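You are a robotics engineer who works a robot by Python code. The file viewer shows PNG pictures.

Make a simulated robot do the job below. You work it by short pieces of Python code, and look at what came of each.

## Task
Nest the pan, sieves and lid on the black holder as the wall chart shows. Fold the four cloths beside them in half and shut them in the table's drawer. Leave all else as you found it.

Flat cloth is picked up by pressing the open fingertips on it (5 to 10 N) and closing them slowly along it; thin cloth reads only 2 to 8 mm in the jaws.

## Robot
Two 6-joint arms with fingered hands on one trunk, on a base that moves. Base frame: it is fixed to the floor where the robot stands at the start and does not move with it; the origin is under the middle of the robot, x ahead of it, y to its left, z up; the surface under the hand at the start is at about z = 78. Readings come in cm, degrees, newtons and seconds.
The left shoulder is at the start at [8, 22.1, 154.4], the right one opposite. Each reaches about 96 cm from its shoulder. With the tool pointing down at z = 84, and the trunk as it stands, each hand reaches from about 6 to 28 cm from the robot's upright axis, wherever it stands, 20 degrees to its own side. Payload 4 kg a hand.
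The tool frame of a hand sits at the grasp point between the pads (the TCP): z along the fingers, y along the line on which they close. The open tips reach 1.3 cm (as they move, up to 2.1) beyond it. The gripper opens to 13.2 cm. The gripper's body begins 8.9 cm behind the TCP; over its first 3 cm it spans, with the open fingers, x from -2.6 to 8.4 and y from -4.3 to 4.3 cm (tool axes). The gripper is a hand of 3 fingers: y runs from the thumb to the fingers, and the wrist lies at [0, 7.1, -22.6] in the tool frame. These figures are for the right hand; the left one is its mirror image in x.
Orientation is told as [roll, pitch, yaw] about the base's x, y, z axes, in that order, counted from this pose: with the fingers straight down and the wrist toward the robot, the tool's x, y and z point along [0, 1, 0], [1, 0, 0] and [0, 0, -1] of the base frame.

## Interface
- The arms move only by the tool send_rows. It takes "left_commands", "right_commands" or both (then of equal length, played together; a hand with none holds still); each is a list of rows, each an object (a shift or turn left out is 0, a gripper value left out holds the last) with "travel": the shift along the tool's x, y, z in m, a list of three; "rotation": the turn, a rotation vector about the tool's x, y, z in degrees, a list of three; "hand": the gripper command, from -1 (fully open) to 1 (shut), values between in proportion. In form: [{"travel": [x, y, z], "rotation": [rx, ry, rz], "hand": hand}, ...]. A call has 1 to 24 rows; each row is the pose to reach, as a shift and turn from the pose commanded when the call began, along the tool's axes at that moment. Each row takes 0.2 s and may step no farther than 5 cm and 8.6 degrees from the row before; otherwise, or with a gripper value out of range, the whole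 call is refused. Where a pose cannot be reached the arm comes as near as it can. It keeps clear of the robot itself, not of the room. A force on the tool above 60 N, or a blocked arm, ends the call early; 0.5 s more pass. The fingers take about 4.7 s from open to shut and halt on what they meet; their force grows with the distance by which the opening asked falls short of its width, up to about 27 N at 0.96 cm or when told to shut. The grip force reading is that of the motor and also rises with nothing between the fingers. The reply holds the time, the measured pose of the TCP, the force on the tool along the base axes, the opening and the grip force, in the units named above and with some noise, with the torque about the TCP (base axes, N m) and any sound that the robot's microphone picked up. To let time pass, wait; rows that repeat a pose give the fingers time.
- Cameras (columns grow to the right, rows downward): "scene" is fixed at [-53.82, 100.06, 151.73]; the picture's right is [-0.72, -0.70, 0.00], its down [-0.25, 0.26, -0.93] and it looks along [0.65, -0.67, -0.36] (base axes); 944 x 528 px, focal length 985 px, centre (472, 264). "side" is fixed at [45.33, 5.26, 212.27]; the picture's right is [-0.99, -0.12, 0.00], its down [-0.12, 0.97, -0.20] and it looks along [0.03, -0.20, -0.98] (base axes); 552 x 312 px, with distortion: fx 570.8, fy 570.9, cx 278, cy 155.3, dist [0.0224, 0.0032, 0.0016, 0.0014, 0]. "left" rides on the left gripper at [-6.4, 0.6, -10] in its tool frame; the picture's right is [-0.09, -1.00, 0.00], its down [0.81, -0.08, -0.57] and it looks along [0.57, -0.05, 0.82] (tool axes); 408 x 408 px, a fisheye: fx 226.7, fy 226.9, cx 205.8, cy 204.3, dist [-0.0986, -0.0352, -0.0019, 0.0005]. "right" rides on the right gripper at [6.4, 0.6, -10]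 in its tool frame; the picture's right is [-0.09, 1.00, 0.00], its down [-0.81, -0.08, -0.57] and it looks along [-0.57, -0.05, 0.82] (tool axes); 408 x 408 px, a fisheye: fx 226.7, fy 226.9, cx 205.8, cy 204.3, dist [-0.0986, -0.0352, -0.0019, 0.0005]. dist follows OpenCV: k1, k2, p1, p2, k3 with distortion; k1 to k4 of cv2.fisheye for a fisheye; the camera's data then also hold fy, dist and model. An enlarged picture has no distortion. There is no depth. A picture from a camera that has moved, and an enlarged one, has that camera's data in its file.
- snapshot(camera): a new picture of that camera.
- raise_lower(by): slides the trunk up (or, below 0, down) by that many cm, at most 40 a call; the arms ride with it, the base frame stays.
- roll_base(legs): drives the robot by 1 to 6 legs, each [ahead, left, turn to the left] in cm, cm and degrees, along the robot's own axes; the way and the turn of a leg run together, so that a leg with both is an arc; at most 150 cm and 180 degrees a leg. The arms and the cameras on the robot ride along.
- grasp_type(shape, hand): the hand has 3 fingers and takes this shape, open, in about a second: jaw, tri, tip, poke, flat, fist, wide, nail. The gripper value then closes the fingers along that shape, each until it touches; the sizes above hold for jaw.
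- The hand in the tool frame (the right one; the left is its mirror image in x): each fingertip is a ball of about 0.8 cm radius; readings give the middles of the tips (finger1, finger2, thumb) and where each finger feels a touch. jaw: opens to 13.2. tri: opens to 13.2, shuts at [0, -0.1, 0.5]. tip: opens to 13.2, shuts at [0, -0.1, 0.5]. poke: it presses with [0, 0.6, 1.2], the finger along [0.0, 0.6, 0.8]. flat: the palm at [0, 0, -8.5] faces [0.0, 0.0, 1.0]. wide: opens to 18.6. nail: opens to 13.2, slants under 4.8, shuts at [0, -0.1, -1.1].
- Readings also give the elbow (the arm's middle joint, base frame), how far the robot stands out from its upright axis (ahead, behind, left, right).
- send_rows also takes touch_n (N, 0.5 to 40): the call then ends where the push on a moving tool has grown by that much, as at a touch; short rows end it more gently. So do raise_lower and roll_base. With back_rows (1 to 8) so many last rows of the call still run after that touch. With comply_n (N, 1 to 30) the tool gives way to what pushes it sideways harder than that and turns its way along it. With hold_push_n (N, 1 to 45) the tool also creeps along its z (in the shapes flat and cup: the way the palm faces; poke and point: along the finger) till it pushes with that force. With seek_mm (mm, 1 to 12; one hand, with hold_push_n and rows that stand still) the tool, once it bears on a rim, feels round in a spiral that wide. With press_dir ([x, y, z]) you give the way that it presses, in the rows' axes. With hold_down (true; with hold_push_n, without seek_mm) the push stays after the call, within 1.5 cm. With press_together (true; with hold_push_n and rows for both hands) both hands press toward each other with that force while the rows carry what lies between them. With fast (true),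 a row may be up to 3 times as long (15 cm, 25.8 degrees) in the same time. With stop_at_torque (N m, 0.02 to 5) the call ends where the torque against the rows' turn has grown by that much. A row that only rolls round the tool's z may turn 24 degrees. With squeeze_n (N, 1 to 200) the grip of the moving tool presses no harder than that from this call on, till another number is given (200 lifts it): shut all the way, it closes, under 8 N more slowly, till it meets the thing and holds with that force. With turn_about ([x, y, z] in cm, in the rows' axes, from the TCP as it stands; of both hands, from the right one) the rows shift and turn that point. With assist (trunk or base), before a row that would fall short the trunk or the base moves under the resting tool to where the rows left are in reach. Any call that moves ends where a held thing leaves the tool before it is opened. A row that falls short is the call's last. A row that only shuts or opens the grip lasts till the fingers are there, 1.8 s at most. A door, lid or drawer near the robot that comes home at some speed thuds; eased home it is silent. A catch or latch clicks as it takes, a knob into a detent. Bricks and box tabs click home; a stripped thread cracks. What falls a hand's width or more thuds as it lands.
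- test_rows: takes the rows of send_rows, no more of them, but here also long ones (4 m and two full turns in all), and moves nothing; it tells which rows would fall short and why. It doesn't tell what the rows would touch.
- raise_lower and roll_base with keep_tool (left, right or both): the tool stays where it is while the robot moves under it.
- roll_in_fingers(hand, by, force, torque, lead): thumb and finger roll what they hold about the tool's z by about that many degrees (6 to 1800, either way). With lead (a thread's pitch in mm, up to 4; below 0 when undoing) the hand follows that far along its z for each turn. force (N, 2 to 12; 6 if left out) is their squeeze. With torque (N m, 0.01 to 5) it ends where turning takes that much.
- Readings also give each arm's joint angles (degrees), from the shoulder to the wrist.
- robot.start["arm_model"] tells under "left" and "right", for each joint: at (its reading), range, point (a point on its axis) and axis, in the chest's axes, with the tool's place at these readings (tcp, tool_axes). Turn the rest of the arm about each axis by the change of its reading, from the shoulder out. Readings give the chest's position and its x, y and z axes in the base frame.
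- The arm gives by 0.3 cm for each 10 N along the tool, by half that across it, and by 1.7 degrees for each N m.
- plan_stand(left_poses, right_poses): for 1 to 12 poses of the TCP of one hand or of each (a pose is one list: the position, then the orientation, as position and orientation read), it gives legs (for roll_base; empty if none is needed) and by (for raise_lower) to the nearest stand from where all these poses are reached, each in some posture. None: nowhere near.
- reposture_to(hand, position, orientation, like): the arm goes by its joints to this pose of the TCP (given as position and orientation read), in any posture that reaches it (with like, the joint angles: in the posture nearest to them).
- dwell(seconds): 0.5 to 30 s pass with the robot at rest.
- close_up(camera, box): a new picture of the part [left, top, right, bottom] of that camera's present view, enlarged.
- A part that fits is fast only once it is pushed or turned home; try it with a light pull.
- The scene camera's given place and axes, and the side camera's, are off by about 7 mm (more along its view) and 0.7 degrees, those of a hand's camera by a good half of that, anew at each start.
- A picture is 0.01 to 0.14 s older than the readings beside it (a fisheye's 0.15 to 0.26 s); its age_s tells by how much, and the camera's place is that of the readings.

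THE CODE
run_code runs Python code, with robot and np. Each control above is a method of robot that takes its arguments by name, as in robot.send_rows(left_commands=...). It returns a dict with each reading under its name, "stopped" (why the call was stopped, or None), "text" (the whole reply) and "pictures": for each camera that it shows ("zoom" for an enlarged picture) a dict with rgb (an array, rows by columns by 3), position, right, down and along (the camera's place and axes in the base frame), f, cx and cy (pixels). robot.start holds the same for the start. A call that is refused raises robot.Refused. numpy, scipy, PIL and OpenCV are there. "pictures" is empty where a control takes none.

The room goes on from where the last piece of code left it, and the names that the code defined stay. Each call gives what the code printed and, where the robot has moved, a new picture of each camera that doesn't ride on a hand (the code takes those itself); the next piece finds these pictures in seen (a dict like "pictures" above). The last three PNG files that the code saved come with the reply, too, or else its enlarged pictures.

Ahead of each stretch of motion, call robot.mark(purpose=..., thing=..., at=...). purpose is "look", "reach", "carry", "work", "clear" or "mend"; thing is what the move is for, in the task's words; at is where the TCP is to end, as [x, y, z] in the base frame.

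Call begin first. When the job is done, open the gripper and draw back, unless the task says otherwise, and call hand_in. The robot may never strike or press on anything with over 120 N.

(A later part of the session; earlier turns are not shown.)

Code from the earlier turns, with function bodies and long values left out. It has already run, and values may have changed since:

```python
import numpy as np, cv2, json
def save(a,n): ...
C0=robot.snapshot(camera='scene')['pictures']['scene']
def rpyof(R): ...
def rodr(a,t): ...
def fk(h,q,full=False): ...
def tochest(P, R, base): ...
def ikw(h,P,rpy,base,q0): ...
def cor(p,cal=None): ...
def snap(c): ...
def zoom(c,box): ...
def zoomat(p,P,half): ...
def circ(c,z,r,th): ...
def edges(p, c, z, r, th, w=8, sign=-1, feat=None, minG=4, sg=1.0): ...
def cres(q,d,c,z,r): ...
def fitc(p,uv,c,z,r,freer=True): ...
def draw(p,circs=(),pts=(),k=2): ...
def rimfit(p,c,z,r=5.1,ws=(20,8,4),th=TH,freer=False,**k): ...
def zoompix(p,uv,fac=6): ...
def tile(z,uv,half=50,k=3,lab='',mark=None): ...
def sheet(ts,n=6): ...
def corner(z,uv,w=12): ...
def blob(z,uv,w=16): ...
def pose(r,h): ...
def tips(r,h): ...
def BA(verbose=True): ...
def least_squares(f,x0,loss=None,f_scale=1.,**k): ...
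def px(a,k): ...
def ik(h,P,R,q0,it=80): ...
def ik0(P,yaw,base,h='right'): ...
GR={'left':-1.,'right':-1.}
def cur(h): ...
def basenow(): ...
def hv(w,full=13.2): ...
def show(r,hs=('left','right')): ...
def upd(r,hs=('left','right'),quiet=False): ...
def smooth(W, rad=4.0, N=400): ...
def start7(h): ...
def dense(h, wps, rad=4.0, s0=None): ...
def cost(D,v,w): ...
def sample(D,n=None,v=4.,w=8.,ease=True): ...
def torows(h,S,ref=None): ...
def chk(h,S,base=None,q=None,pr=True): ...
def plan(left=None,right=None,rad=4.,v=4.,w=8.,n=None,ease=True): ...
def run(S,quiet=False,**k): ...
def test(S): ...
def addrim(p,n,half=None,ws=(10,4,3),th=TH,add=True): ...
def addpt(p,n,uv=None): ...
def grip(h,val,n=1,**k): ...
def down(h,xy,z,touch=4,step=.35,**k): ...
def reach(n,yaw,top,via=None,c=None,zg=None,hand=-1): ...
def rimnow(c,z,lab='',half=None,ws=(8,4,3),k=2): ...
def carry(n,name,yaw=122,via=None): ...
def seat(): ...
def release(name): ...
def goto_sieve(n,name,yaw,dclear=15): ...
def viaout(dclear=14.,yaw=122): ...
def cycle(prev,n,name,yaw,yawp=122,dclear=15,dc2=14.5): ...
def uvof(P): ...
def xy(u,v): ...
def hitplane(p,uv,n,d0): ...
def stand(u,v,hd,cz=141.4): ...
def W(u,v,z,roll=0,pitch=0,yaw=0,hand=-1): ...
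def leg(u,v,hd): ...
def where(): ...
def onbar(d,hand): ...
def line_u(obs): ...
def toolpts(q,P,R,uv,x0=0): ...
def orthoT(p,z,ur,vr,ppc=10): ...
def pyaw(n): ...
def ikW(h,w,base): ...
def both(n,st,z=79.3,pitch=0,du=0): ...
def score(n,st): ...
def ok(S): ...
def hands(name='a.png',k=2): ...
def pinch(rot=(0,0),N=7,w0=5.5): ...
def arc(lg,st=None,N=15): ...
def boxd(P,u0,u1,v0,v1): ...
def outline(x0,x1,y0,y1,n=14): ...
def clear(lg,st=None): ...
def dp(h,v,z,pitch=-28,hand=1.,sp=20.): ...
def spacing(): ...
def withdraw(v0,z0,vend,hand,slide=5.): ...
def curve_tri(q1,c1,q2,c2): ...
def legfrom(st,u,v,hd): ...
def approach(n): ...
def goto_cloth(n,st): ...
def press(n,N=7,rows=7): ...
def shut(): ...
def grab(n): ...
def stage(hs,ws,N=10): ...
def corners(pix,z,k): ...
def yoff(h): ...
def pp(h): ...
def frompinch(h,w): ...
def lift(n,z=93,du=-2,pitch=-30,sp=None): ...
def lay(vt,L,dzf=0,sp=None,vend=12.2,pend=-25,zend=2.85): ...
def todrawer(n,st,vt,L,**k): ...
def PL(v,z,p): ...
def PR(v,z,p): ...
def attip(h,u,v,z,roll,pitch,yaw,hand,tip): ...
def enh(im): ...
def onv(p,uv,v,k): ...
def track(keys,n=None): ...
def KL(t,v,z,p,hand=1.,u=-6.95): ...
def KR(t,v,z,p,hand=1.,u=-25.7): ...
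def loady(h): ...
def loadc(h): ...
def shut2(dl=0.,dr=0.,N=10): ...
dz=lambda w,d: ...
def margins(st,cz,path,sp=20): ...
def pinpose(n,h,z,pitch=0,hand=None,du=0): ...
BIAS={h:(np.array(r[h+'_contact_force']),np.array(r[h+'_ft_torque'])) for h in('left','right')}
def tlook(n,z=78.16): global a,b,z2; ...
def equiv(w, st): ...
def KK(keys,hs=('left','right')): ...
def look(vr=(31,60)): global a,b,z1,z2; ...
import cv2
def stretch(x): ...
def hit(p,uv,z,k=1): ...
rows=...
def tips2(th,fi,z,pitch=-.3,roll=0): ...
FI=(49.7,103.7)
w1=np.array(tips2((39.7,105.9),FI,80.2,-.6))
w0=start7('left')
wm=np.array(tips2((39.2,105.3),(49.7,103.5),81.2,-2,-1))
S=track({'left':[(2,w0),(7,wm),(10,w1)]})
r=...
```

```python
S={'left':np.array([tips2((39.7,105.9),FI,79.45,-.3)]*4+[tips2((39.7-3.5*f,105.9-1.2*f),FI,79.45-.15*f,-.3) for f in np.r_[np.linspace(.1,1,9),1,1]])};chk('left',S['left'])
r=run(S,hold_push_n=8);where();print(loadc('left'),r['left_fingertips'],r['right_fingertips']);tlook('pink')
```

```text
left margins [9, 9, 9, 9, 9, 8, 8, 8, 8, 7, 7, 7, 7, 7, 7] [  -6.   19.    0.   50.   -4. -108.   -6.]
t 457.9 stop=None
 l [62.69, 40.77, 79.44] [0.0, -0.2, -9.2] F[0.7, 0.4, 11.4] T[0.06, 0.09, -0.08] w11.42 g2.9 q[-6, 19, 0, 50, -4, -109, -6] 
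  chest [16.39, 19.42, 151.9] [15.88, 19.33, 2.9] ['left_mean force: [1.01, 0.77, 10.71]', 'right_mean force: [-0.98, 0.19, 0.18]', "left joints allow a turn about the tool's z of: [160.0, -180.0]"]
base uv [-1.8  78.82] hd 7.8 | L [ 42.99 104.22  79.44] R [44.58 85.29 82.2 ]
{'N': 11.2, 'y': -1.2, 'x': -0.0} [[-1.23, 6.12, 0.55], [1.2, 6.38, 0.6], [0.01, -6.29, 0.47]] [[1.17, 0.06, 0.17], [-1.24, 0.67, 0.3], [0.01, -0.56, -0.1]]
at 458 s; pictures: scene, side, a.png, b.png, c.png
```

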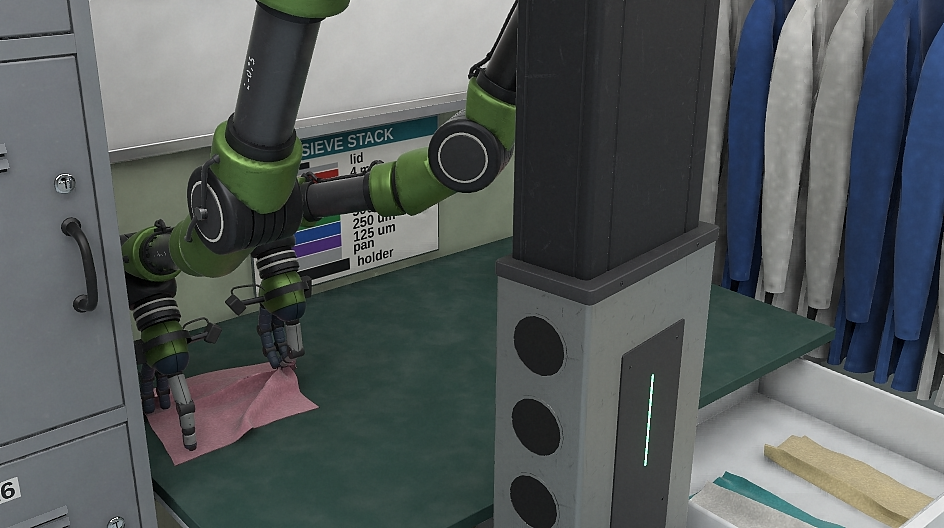

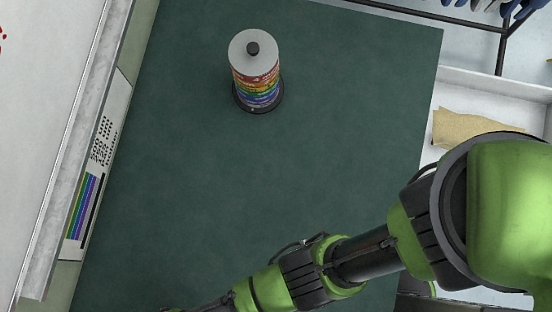

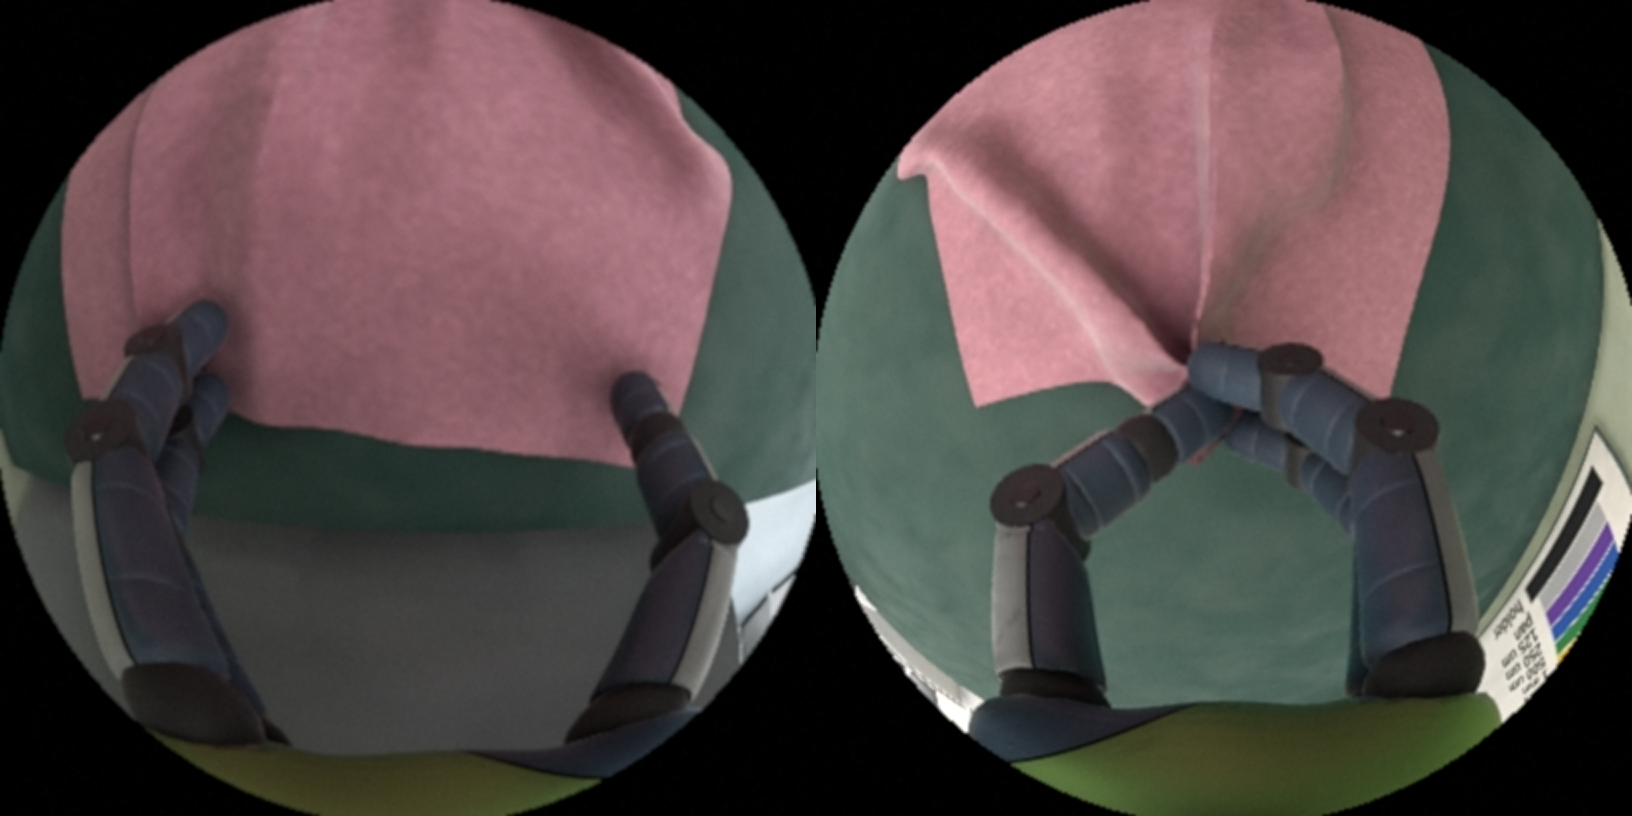

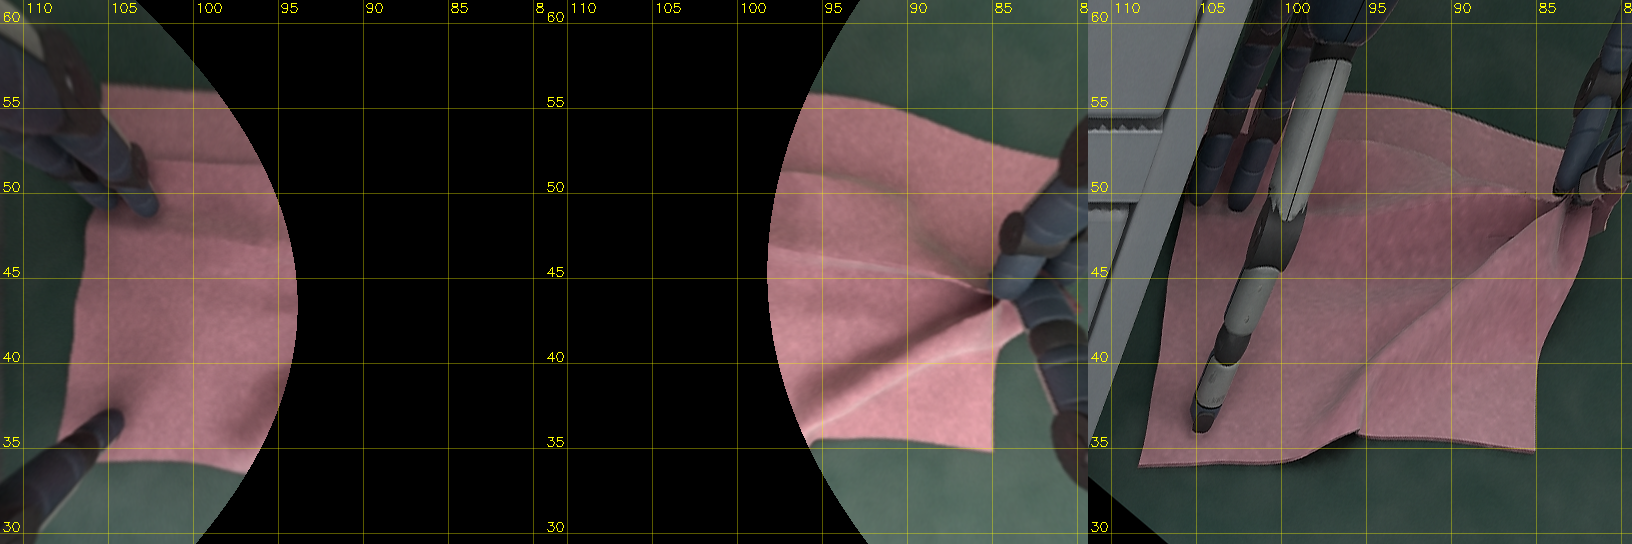

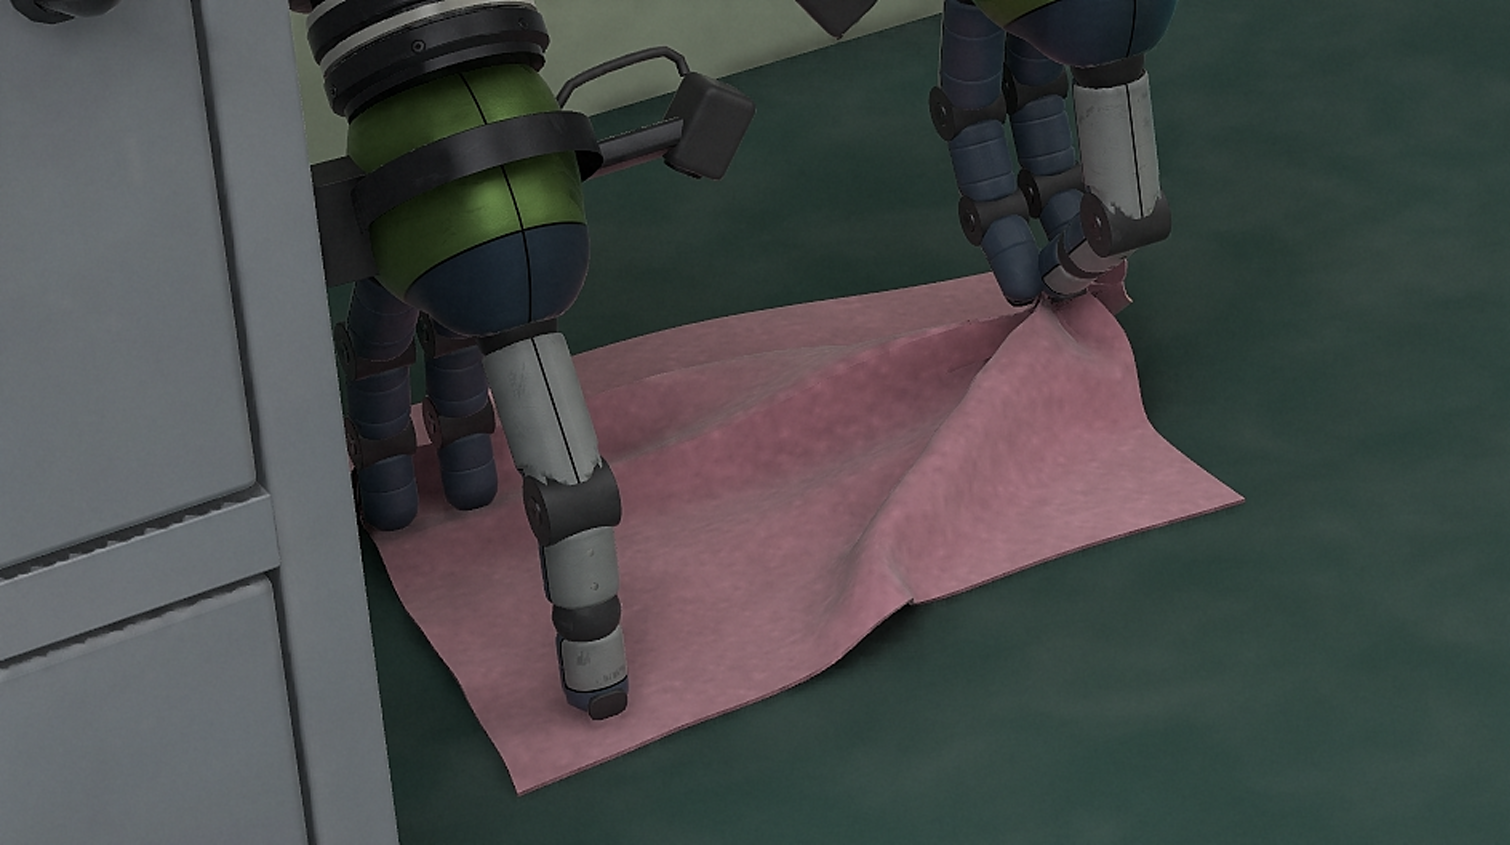

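```python
Pc=np.array([44.6,85.3])
def rotp(p,a):
    c,s_=np.cos(np.radians(a)),np.sin(np.radians(a));return Pc+np.array([[c,-s_],[s_,c]])@(np.array(p)-Pc)
S=np.array([tips2(rotp((36.3,104.7),8*f),rotp(FI,8*f),79.4,-.2) for f in np.r_[np.linspace(.1,1,8),1]]);S[:,6]=GR['left'];chk('left',S)
r=run({'left':S},hold_push_n=7);where();print(loadc('left'),r['left_fingertips'],r['right_fingertips']);tlook('pink')
```

```text
left margins [6, 6, 5, 5, 5, 4, 4, 4, 4] [  -5.   14.    0.   57.    1. -111.    1.]
t 460.0 stop=None
 l [60.17, 40.63, 79.38] [0.0, -0.3, -1.3] F[4.5, 0.5, 6.9] T[0.13, 0.28, -0.17] w10.75 g0.6 q[-5, 14, 0, 58, 0, -111, 1] 
  chest [16.51, 19.46, 151.89] [15.88, 19.33, 2.9] ["left joints allow a turn about the tool's z of: [170.0, -170.0]"]
base uv [-1.8  78.82] hd 7.8 | L [ 40.49 103.86  79.38] R [44.62 85.32 82.18]
{'N': 6.7, 'y': -4.8, 'x': 1.2} [[-1.17, 6.23, 0.49], [1.2, 6.41, 0.41], [0.01, -6.13, 0.5]] [[1.17, 0.06, 0.17], [-1.24, 0.67, 0.3], [0.01, -0.56, -0.1]]
at 460 s; pictures: scene, side, a.png, b.png, c.png
```

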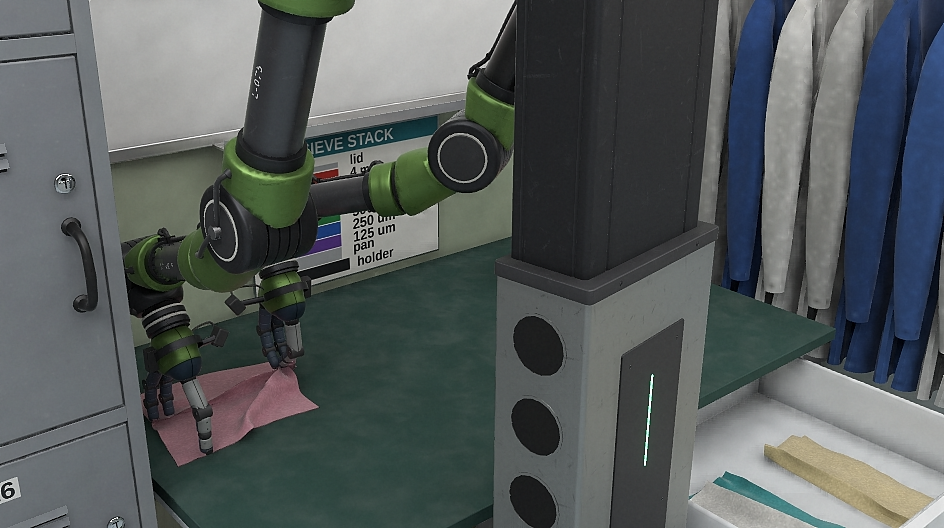

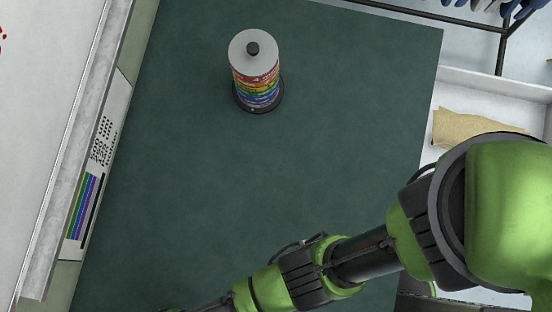

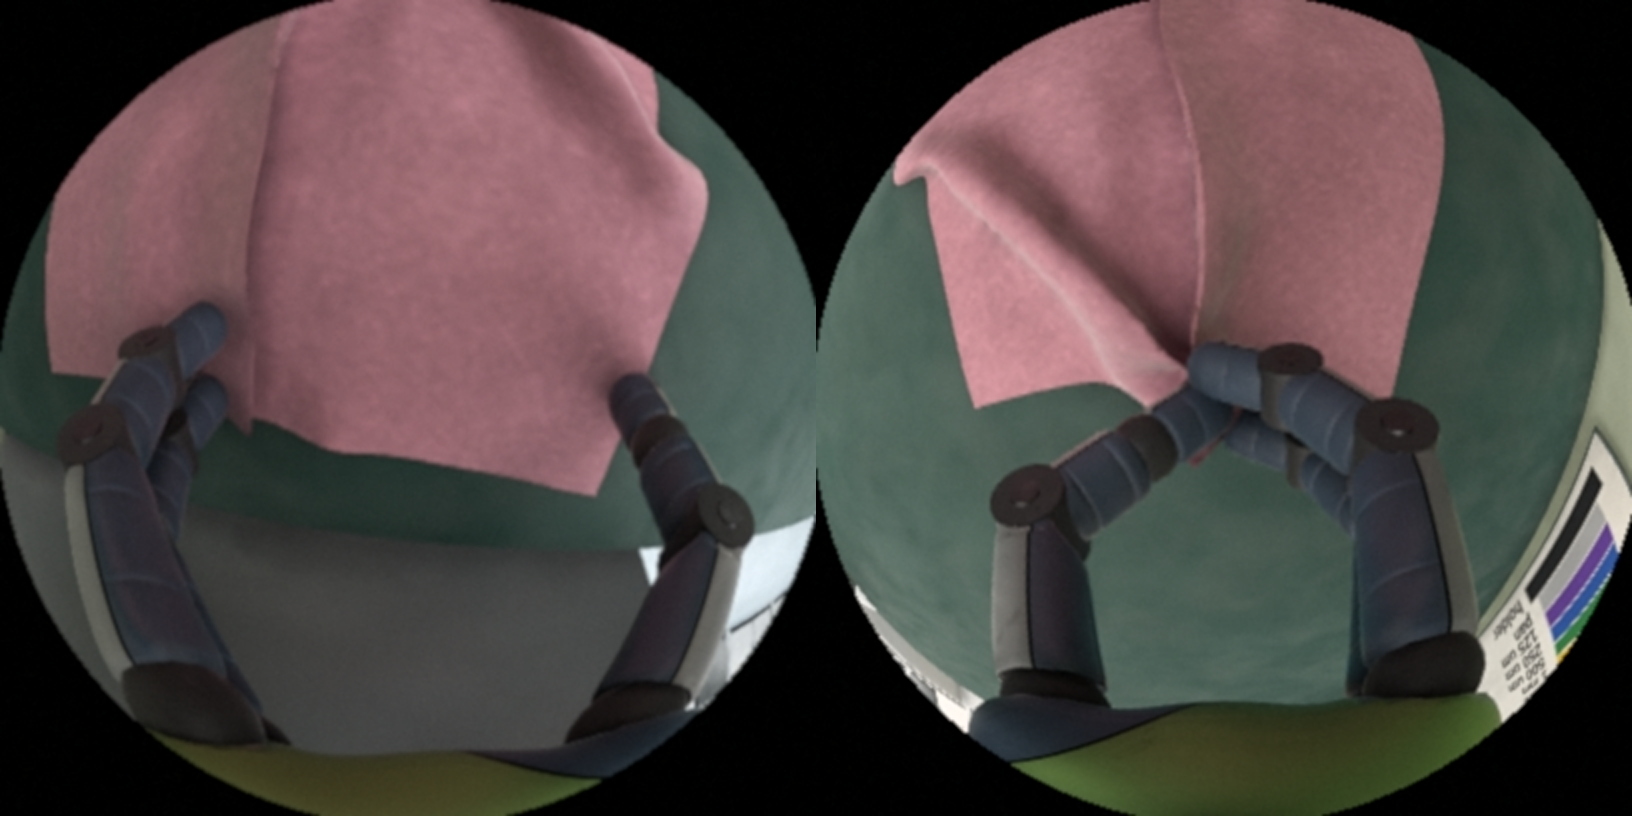

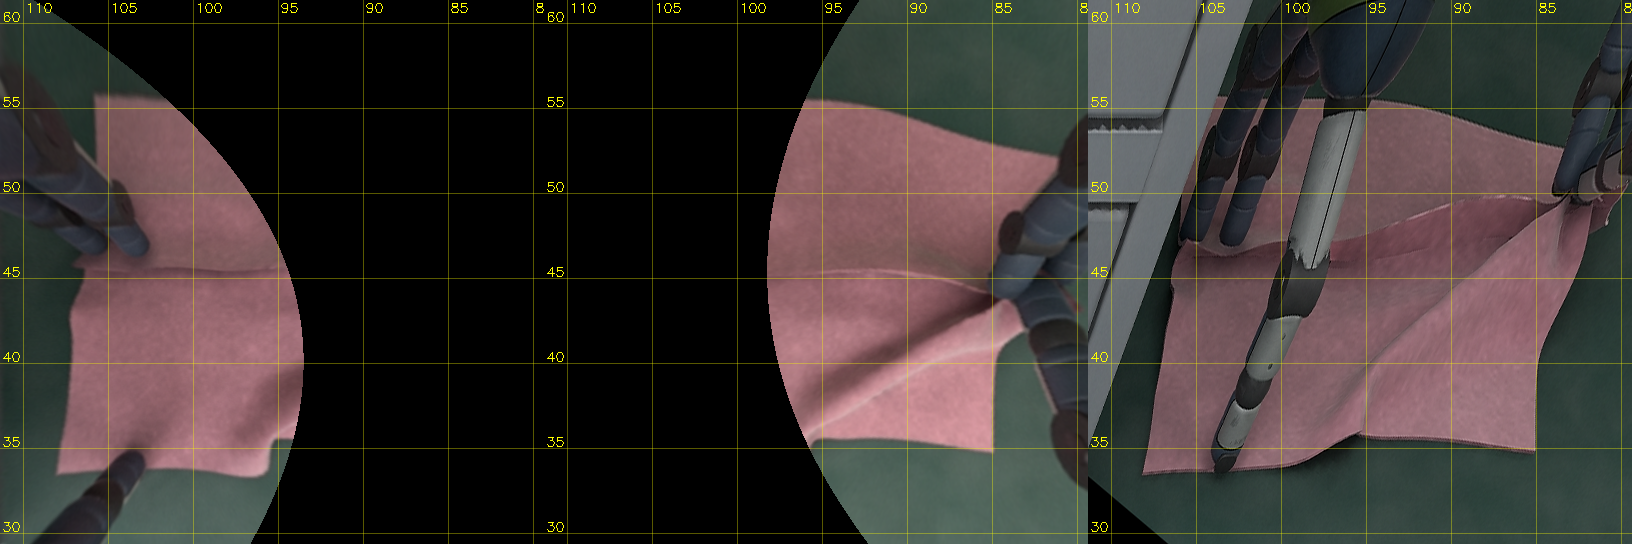

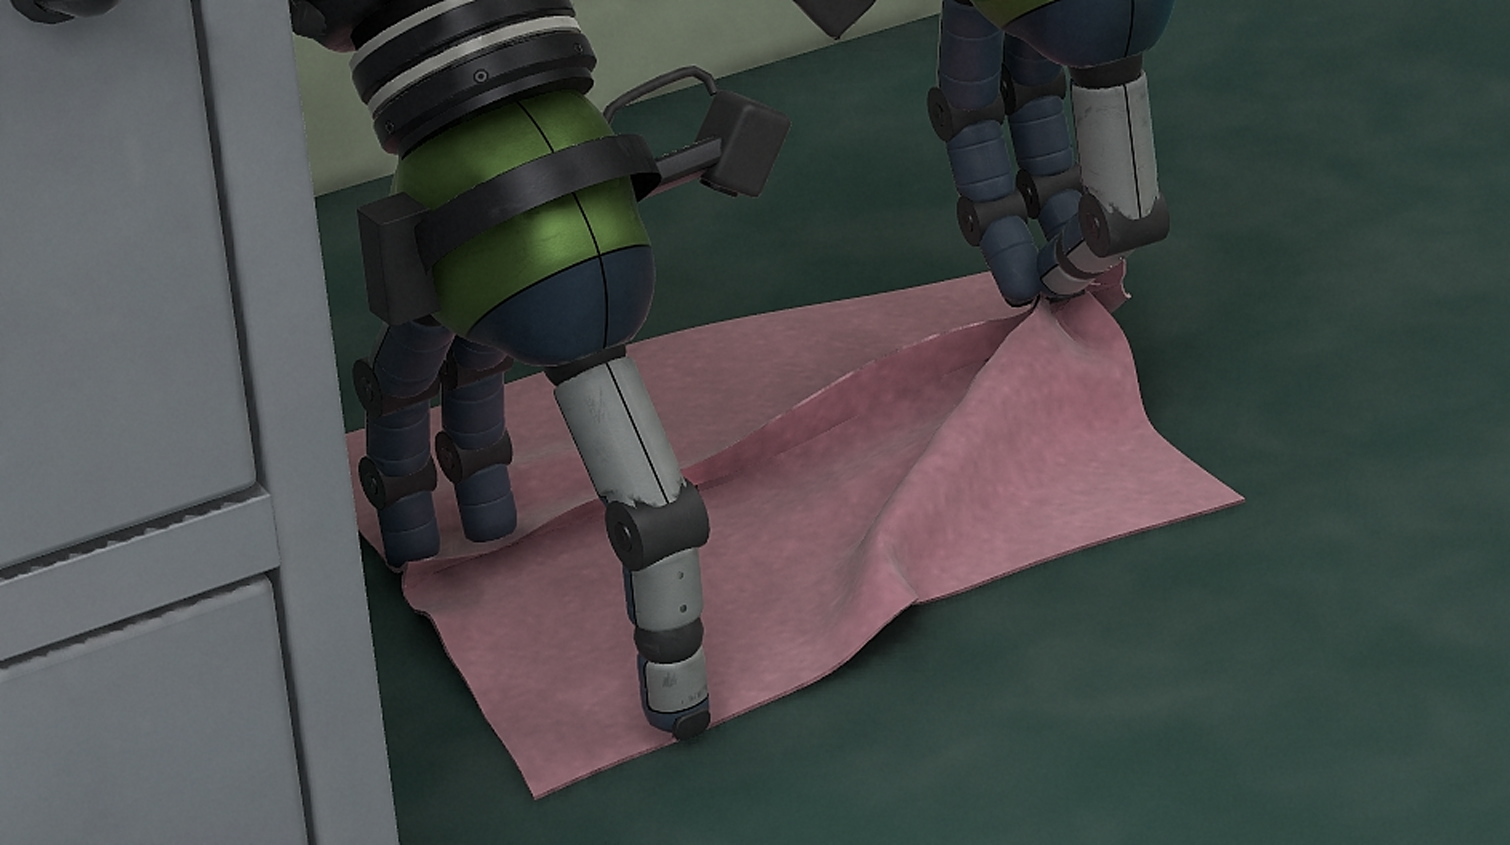

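```python
za=zoom('left',[85,140,185,240])
z3=zoomat(C0,[*xy(45.5,105),78.8],(36,20));save(np.hstack([cv2.resize(stretch(za['rgb']),(528,528)),stretch(z3['rgb'])]),'a.png')
```

```text
at 460 s; pictures: a.png
```

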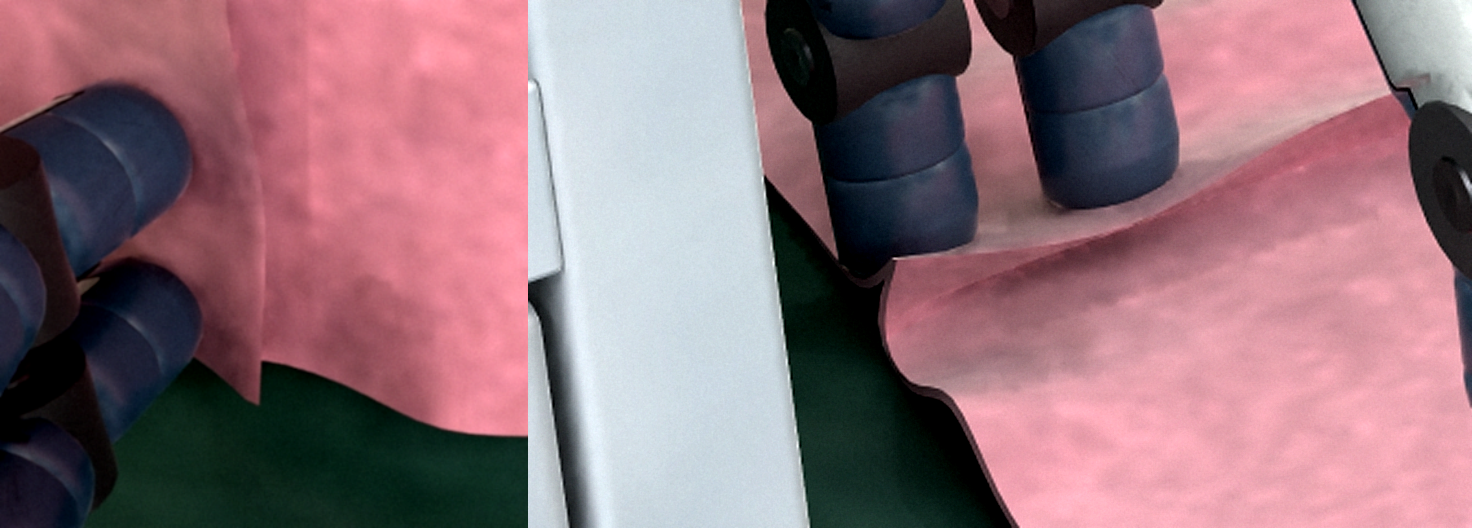

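```python
w0=start7('left');w0[2]=81.0;w0[4]=-2;w0[:2]+=xy(.4,0)-xy(0,0)
w1=np.array(tips2((41.5,105.0),(48.2,104.0),80.3,-.6));wm=np.array(tips2((41.0,104.9),(48.2,104.0),81.2,-2))
S=track({'left':[(2,w0),(8,wm),(11,w1)]})
if ok(S):
    r=run(S);where();print(r['left_fingertips'],r['right_fingertips']);tlook('pink')
    BIAS['left']=(np.array(r['left_contact_force']),np.array(r['left_ft_torque']))
```

```text
left margins [2, 2, 2, 2, 3, 3, 4, 5, 5, 6, 7] [  -6.   22.    0.   48.   -7. -108.  -10.]
every row is in reach
t 462.8 stop=None
 l [64.35, 40.84, 80.02] [-0.2, -0.7, -13.4] F[0.2, -0.5, 0.9] T[0.08, 0.0, 0.01] w4.99 g0.0 q[-6, 21, 0, 48, -7, -108, -10] 
  chest [16.54, 19.47, 151.89] [15.89, 19.33, 2.9] ["left joints allow a turn about the tool's z of: [160.0, -180.0]"]
base uv [-1.79 78.82] hd 7.8 | L [ 44.64 104.43  80.02] R [44.61 85.32 82.19]
[[-1.15, 3.21, 0.51], [1.22, 3.25, 0.47], [0.07, -3.38, 0.37]] [[1.17, 0.06, 0.17], [-1.24, 0.67, 0.3], [0.01, -0.56, -0.1]]
at 463 s; pictures: scene, side, a.png, b.png, c.png
```

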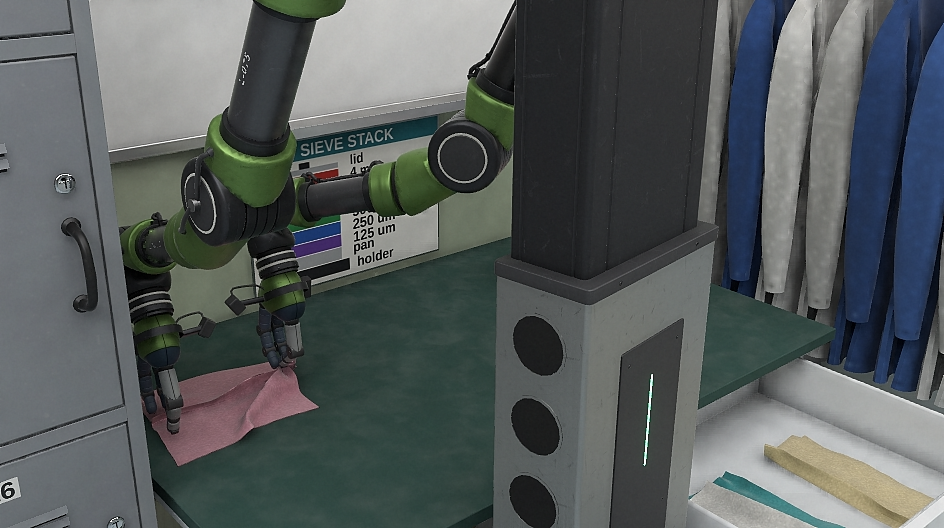

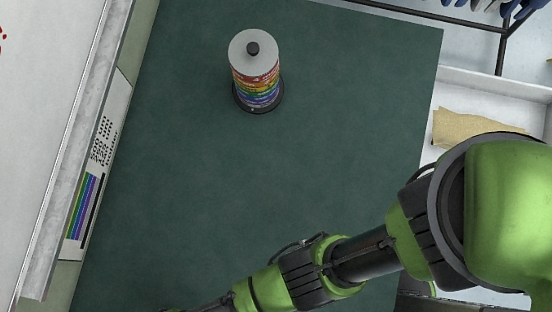

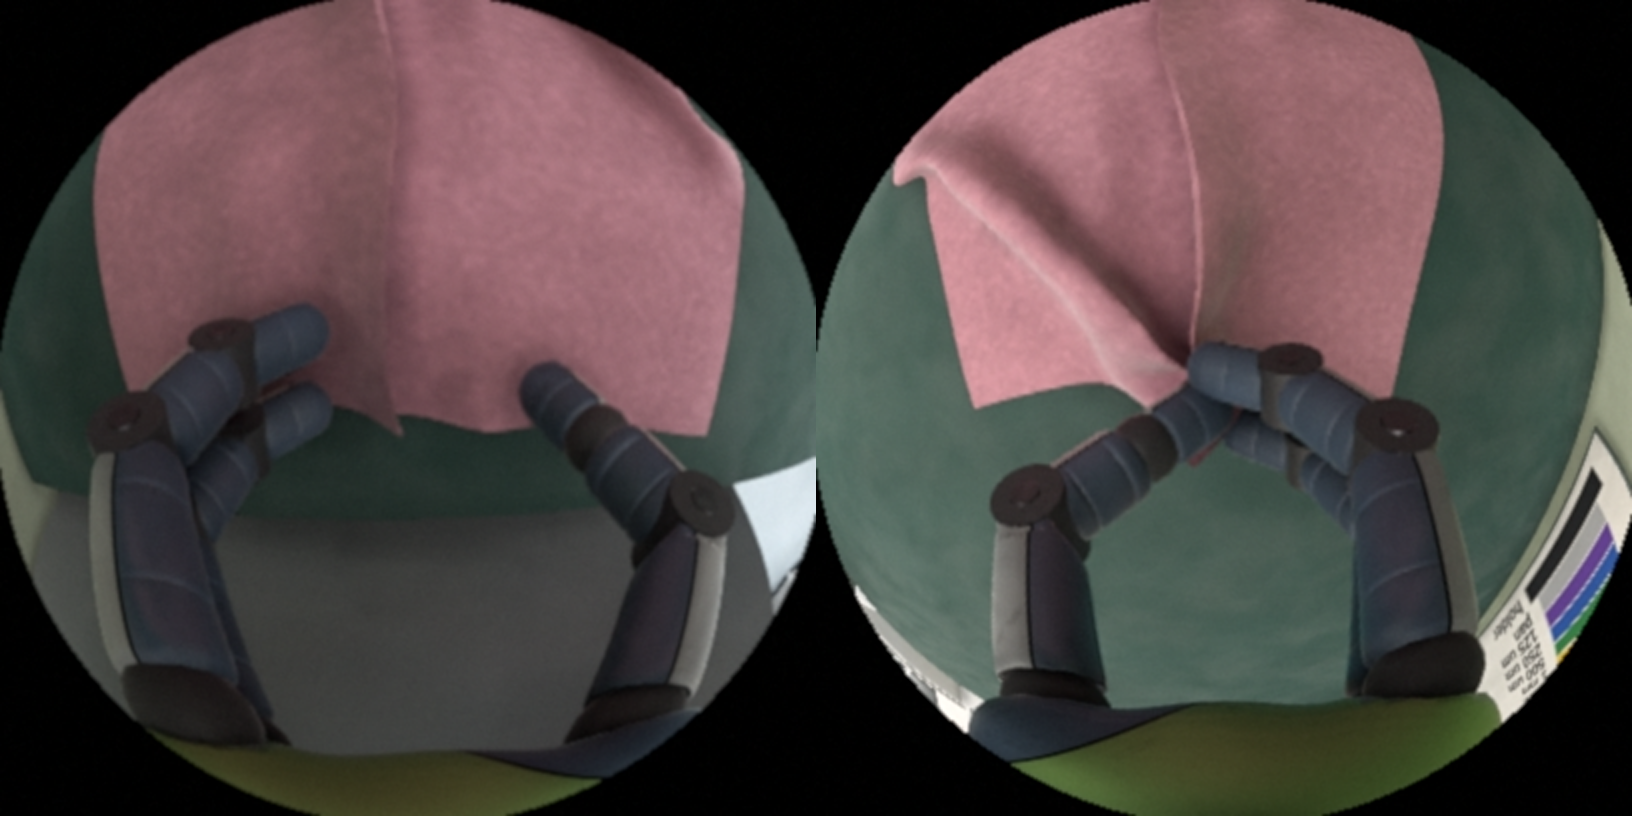

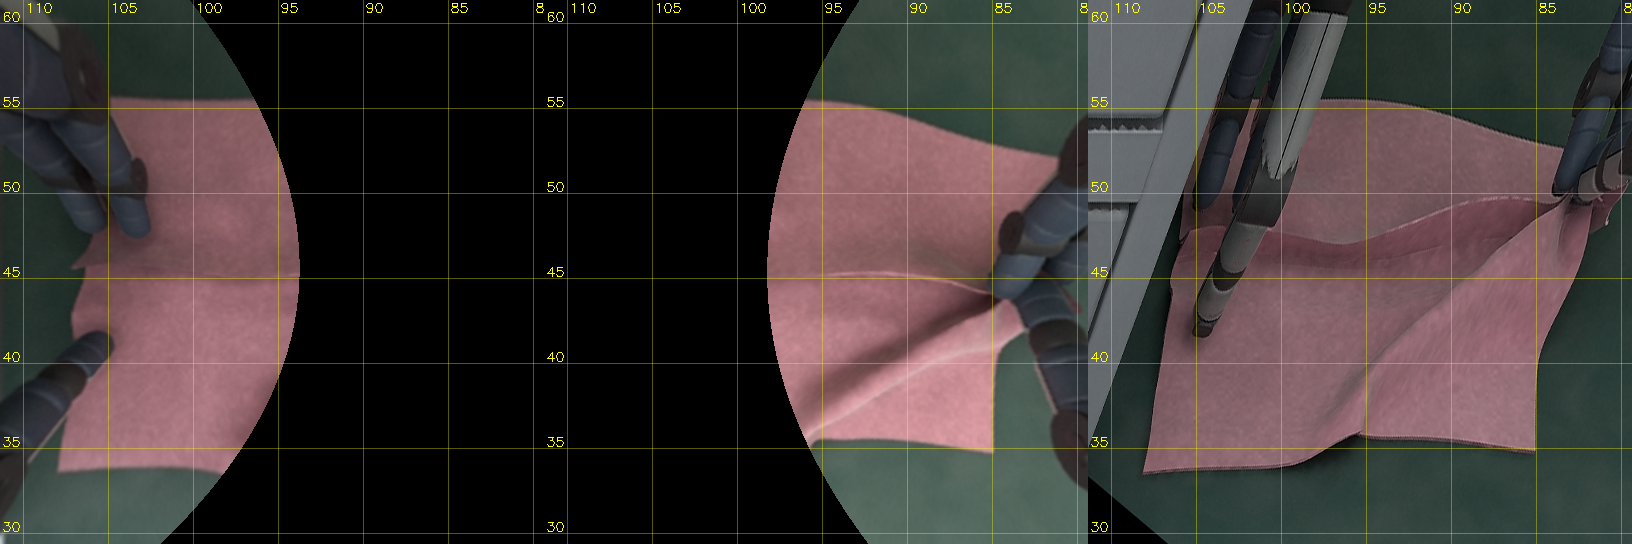

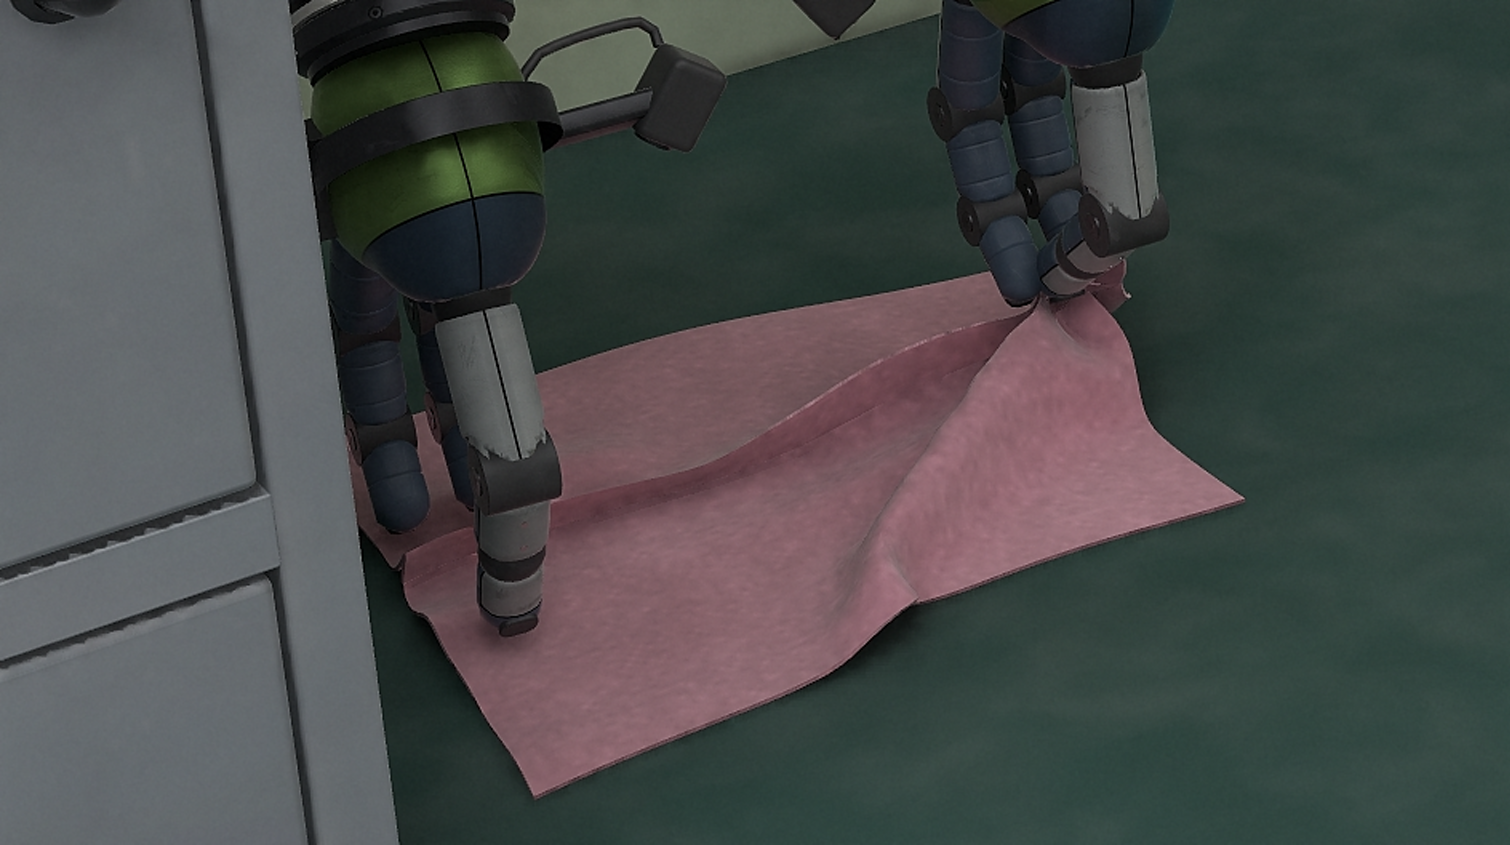

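```python
c=xy(45,104.5);robot.mark(purpose='work',thing='pink cloth',at=[float(c[0]),float(c[1]),79.4])
S={'left':np.array([tips2((41.95,105.05),(48.0,104.0),z_,-.6) for z_ in(80,79.8,79.55,79.5,79.5,79.5,79.5,79.5)])};chk('left',S['left'])
r=run(S,hold_push_n=10);where();print(loadc('left'),r['left_fingertips'],r.get('left_touch'));tlook('pink')
```

```text
left margins [8, 8, 9, 9, 9, 9, 9, 9] [  -6.   23.    0.   44.   -8. -106.  -11.]
t 465.1 stop=None
 l [64.85, 40.84, 79.52] [-0.1, -0.2, -14.7] F[0.6, -0.7, 9.7] T[0.14, 0.07, 0.03] w4.32 g0.1 q[-6, 24, 0, 44, -8, -106, -11] 
  chest [16.44, 19.41, 151.89] [15.89, 19.33, 2.9] ['left_mean force: [-0.17, -0.63, 12.02]', 'right_mean force: [-1.62, -0.17, 0.11]', "left joints allow a turn about the tool's z of: [160.0, -190.0]"]
base uv [-1.79 78.82] hd 7.8 | L [ 45.13 104.47  79.52] R [44.59 85.29 82.2 ]
{'N': 8.8, 'y': -0.9, 'x': 0.5} [[-1.21, 3.0, 0.55], [1.12, 3.1, 0.49], [-0.02, -2.93, 0.43]] None
at 465 s; pictures: scene, side, a.png, b.png, c.png
```

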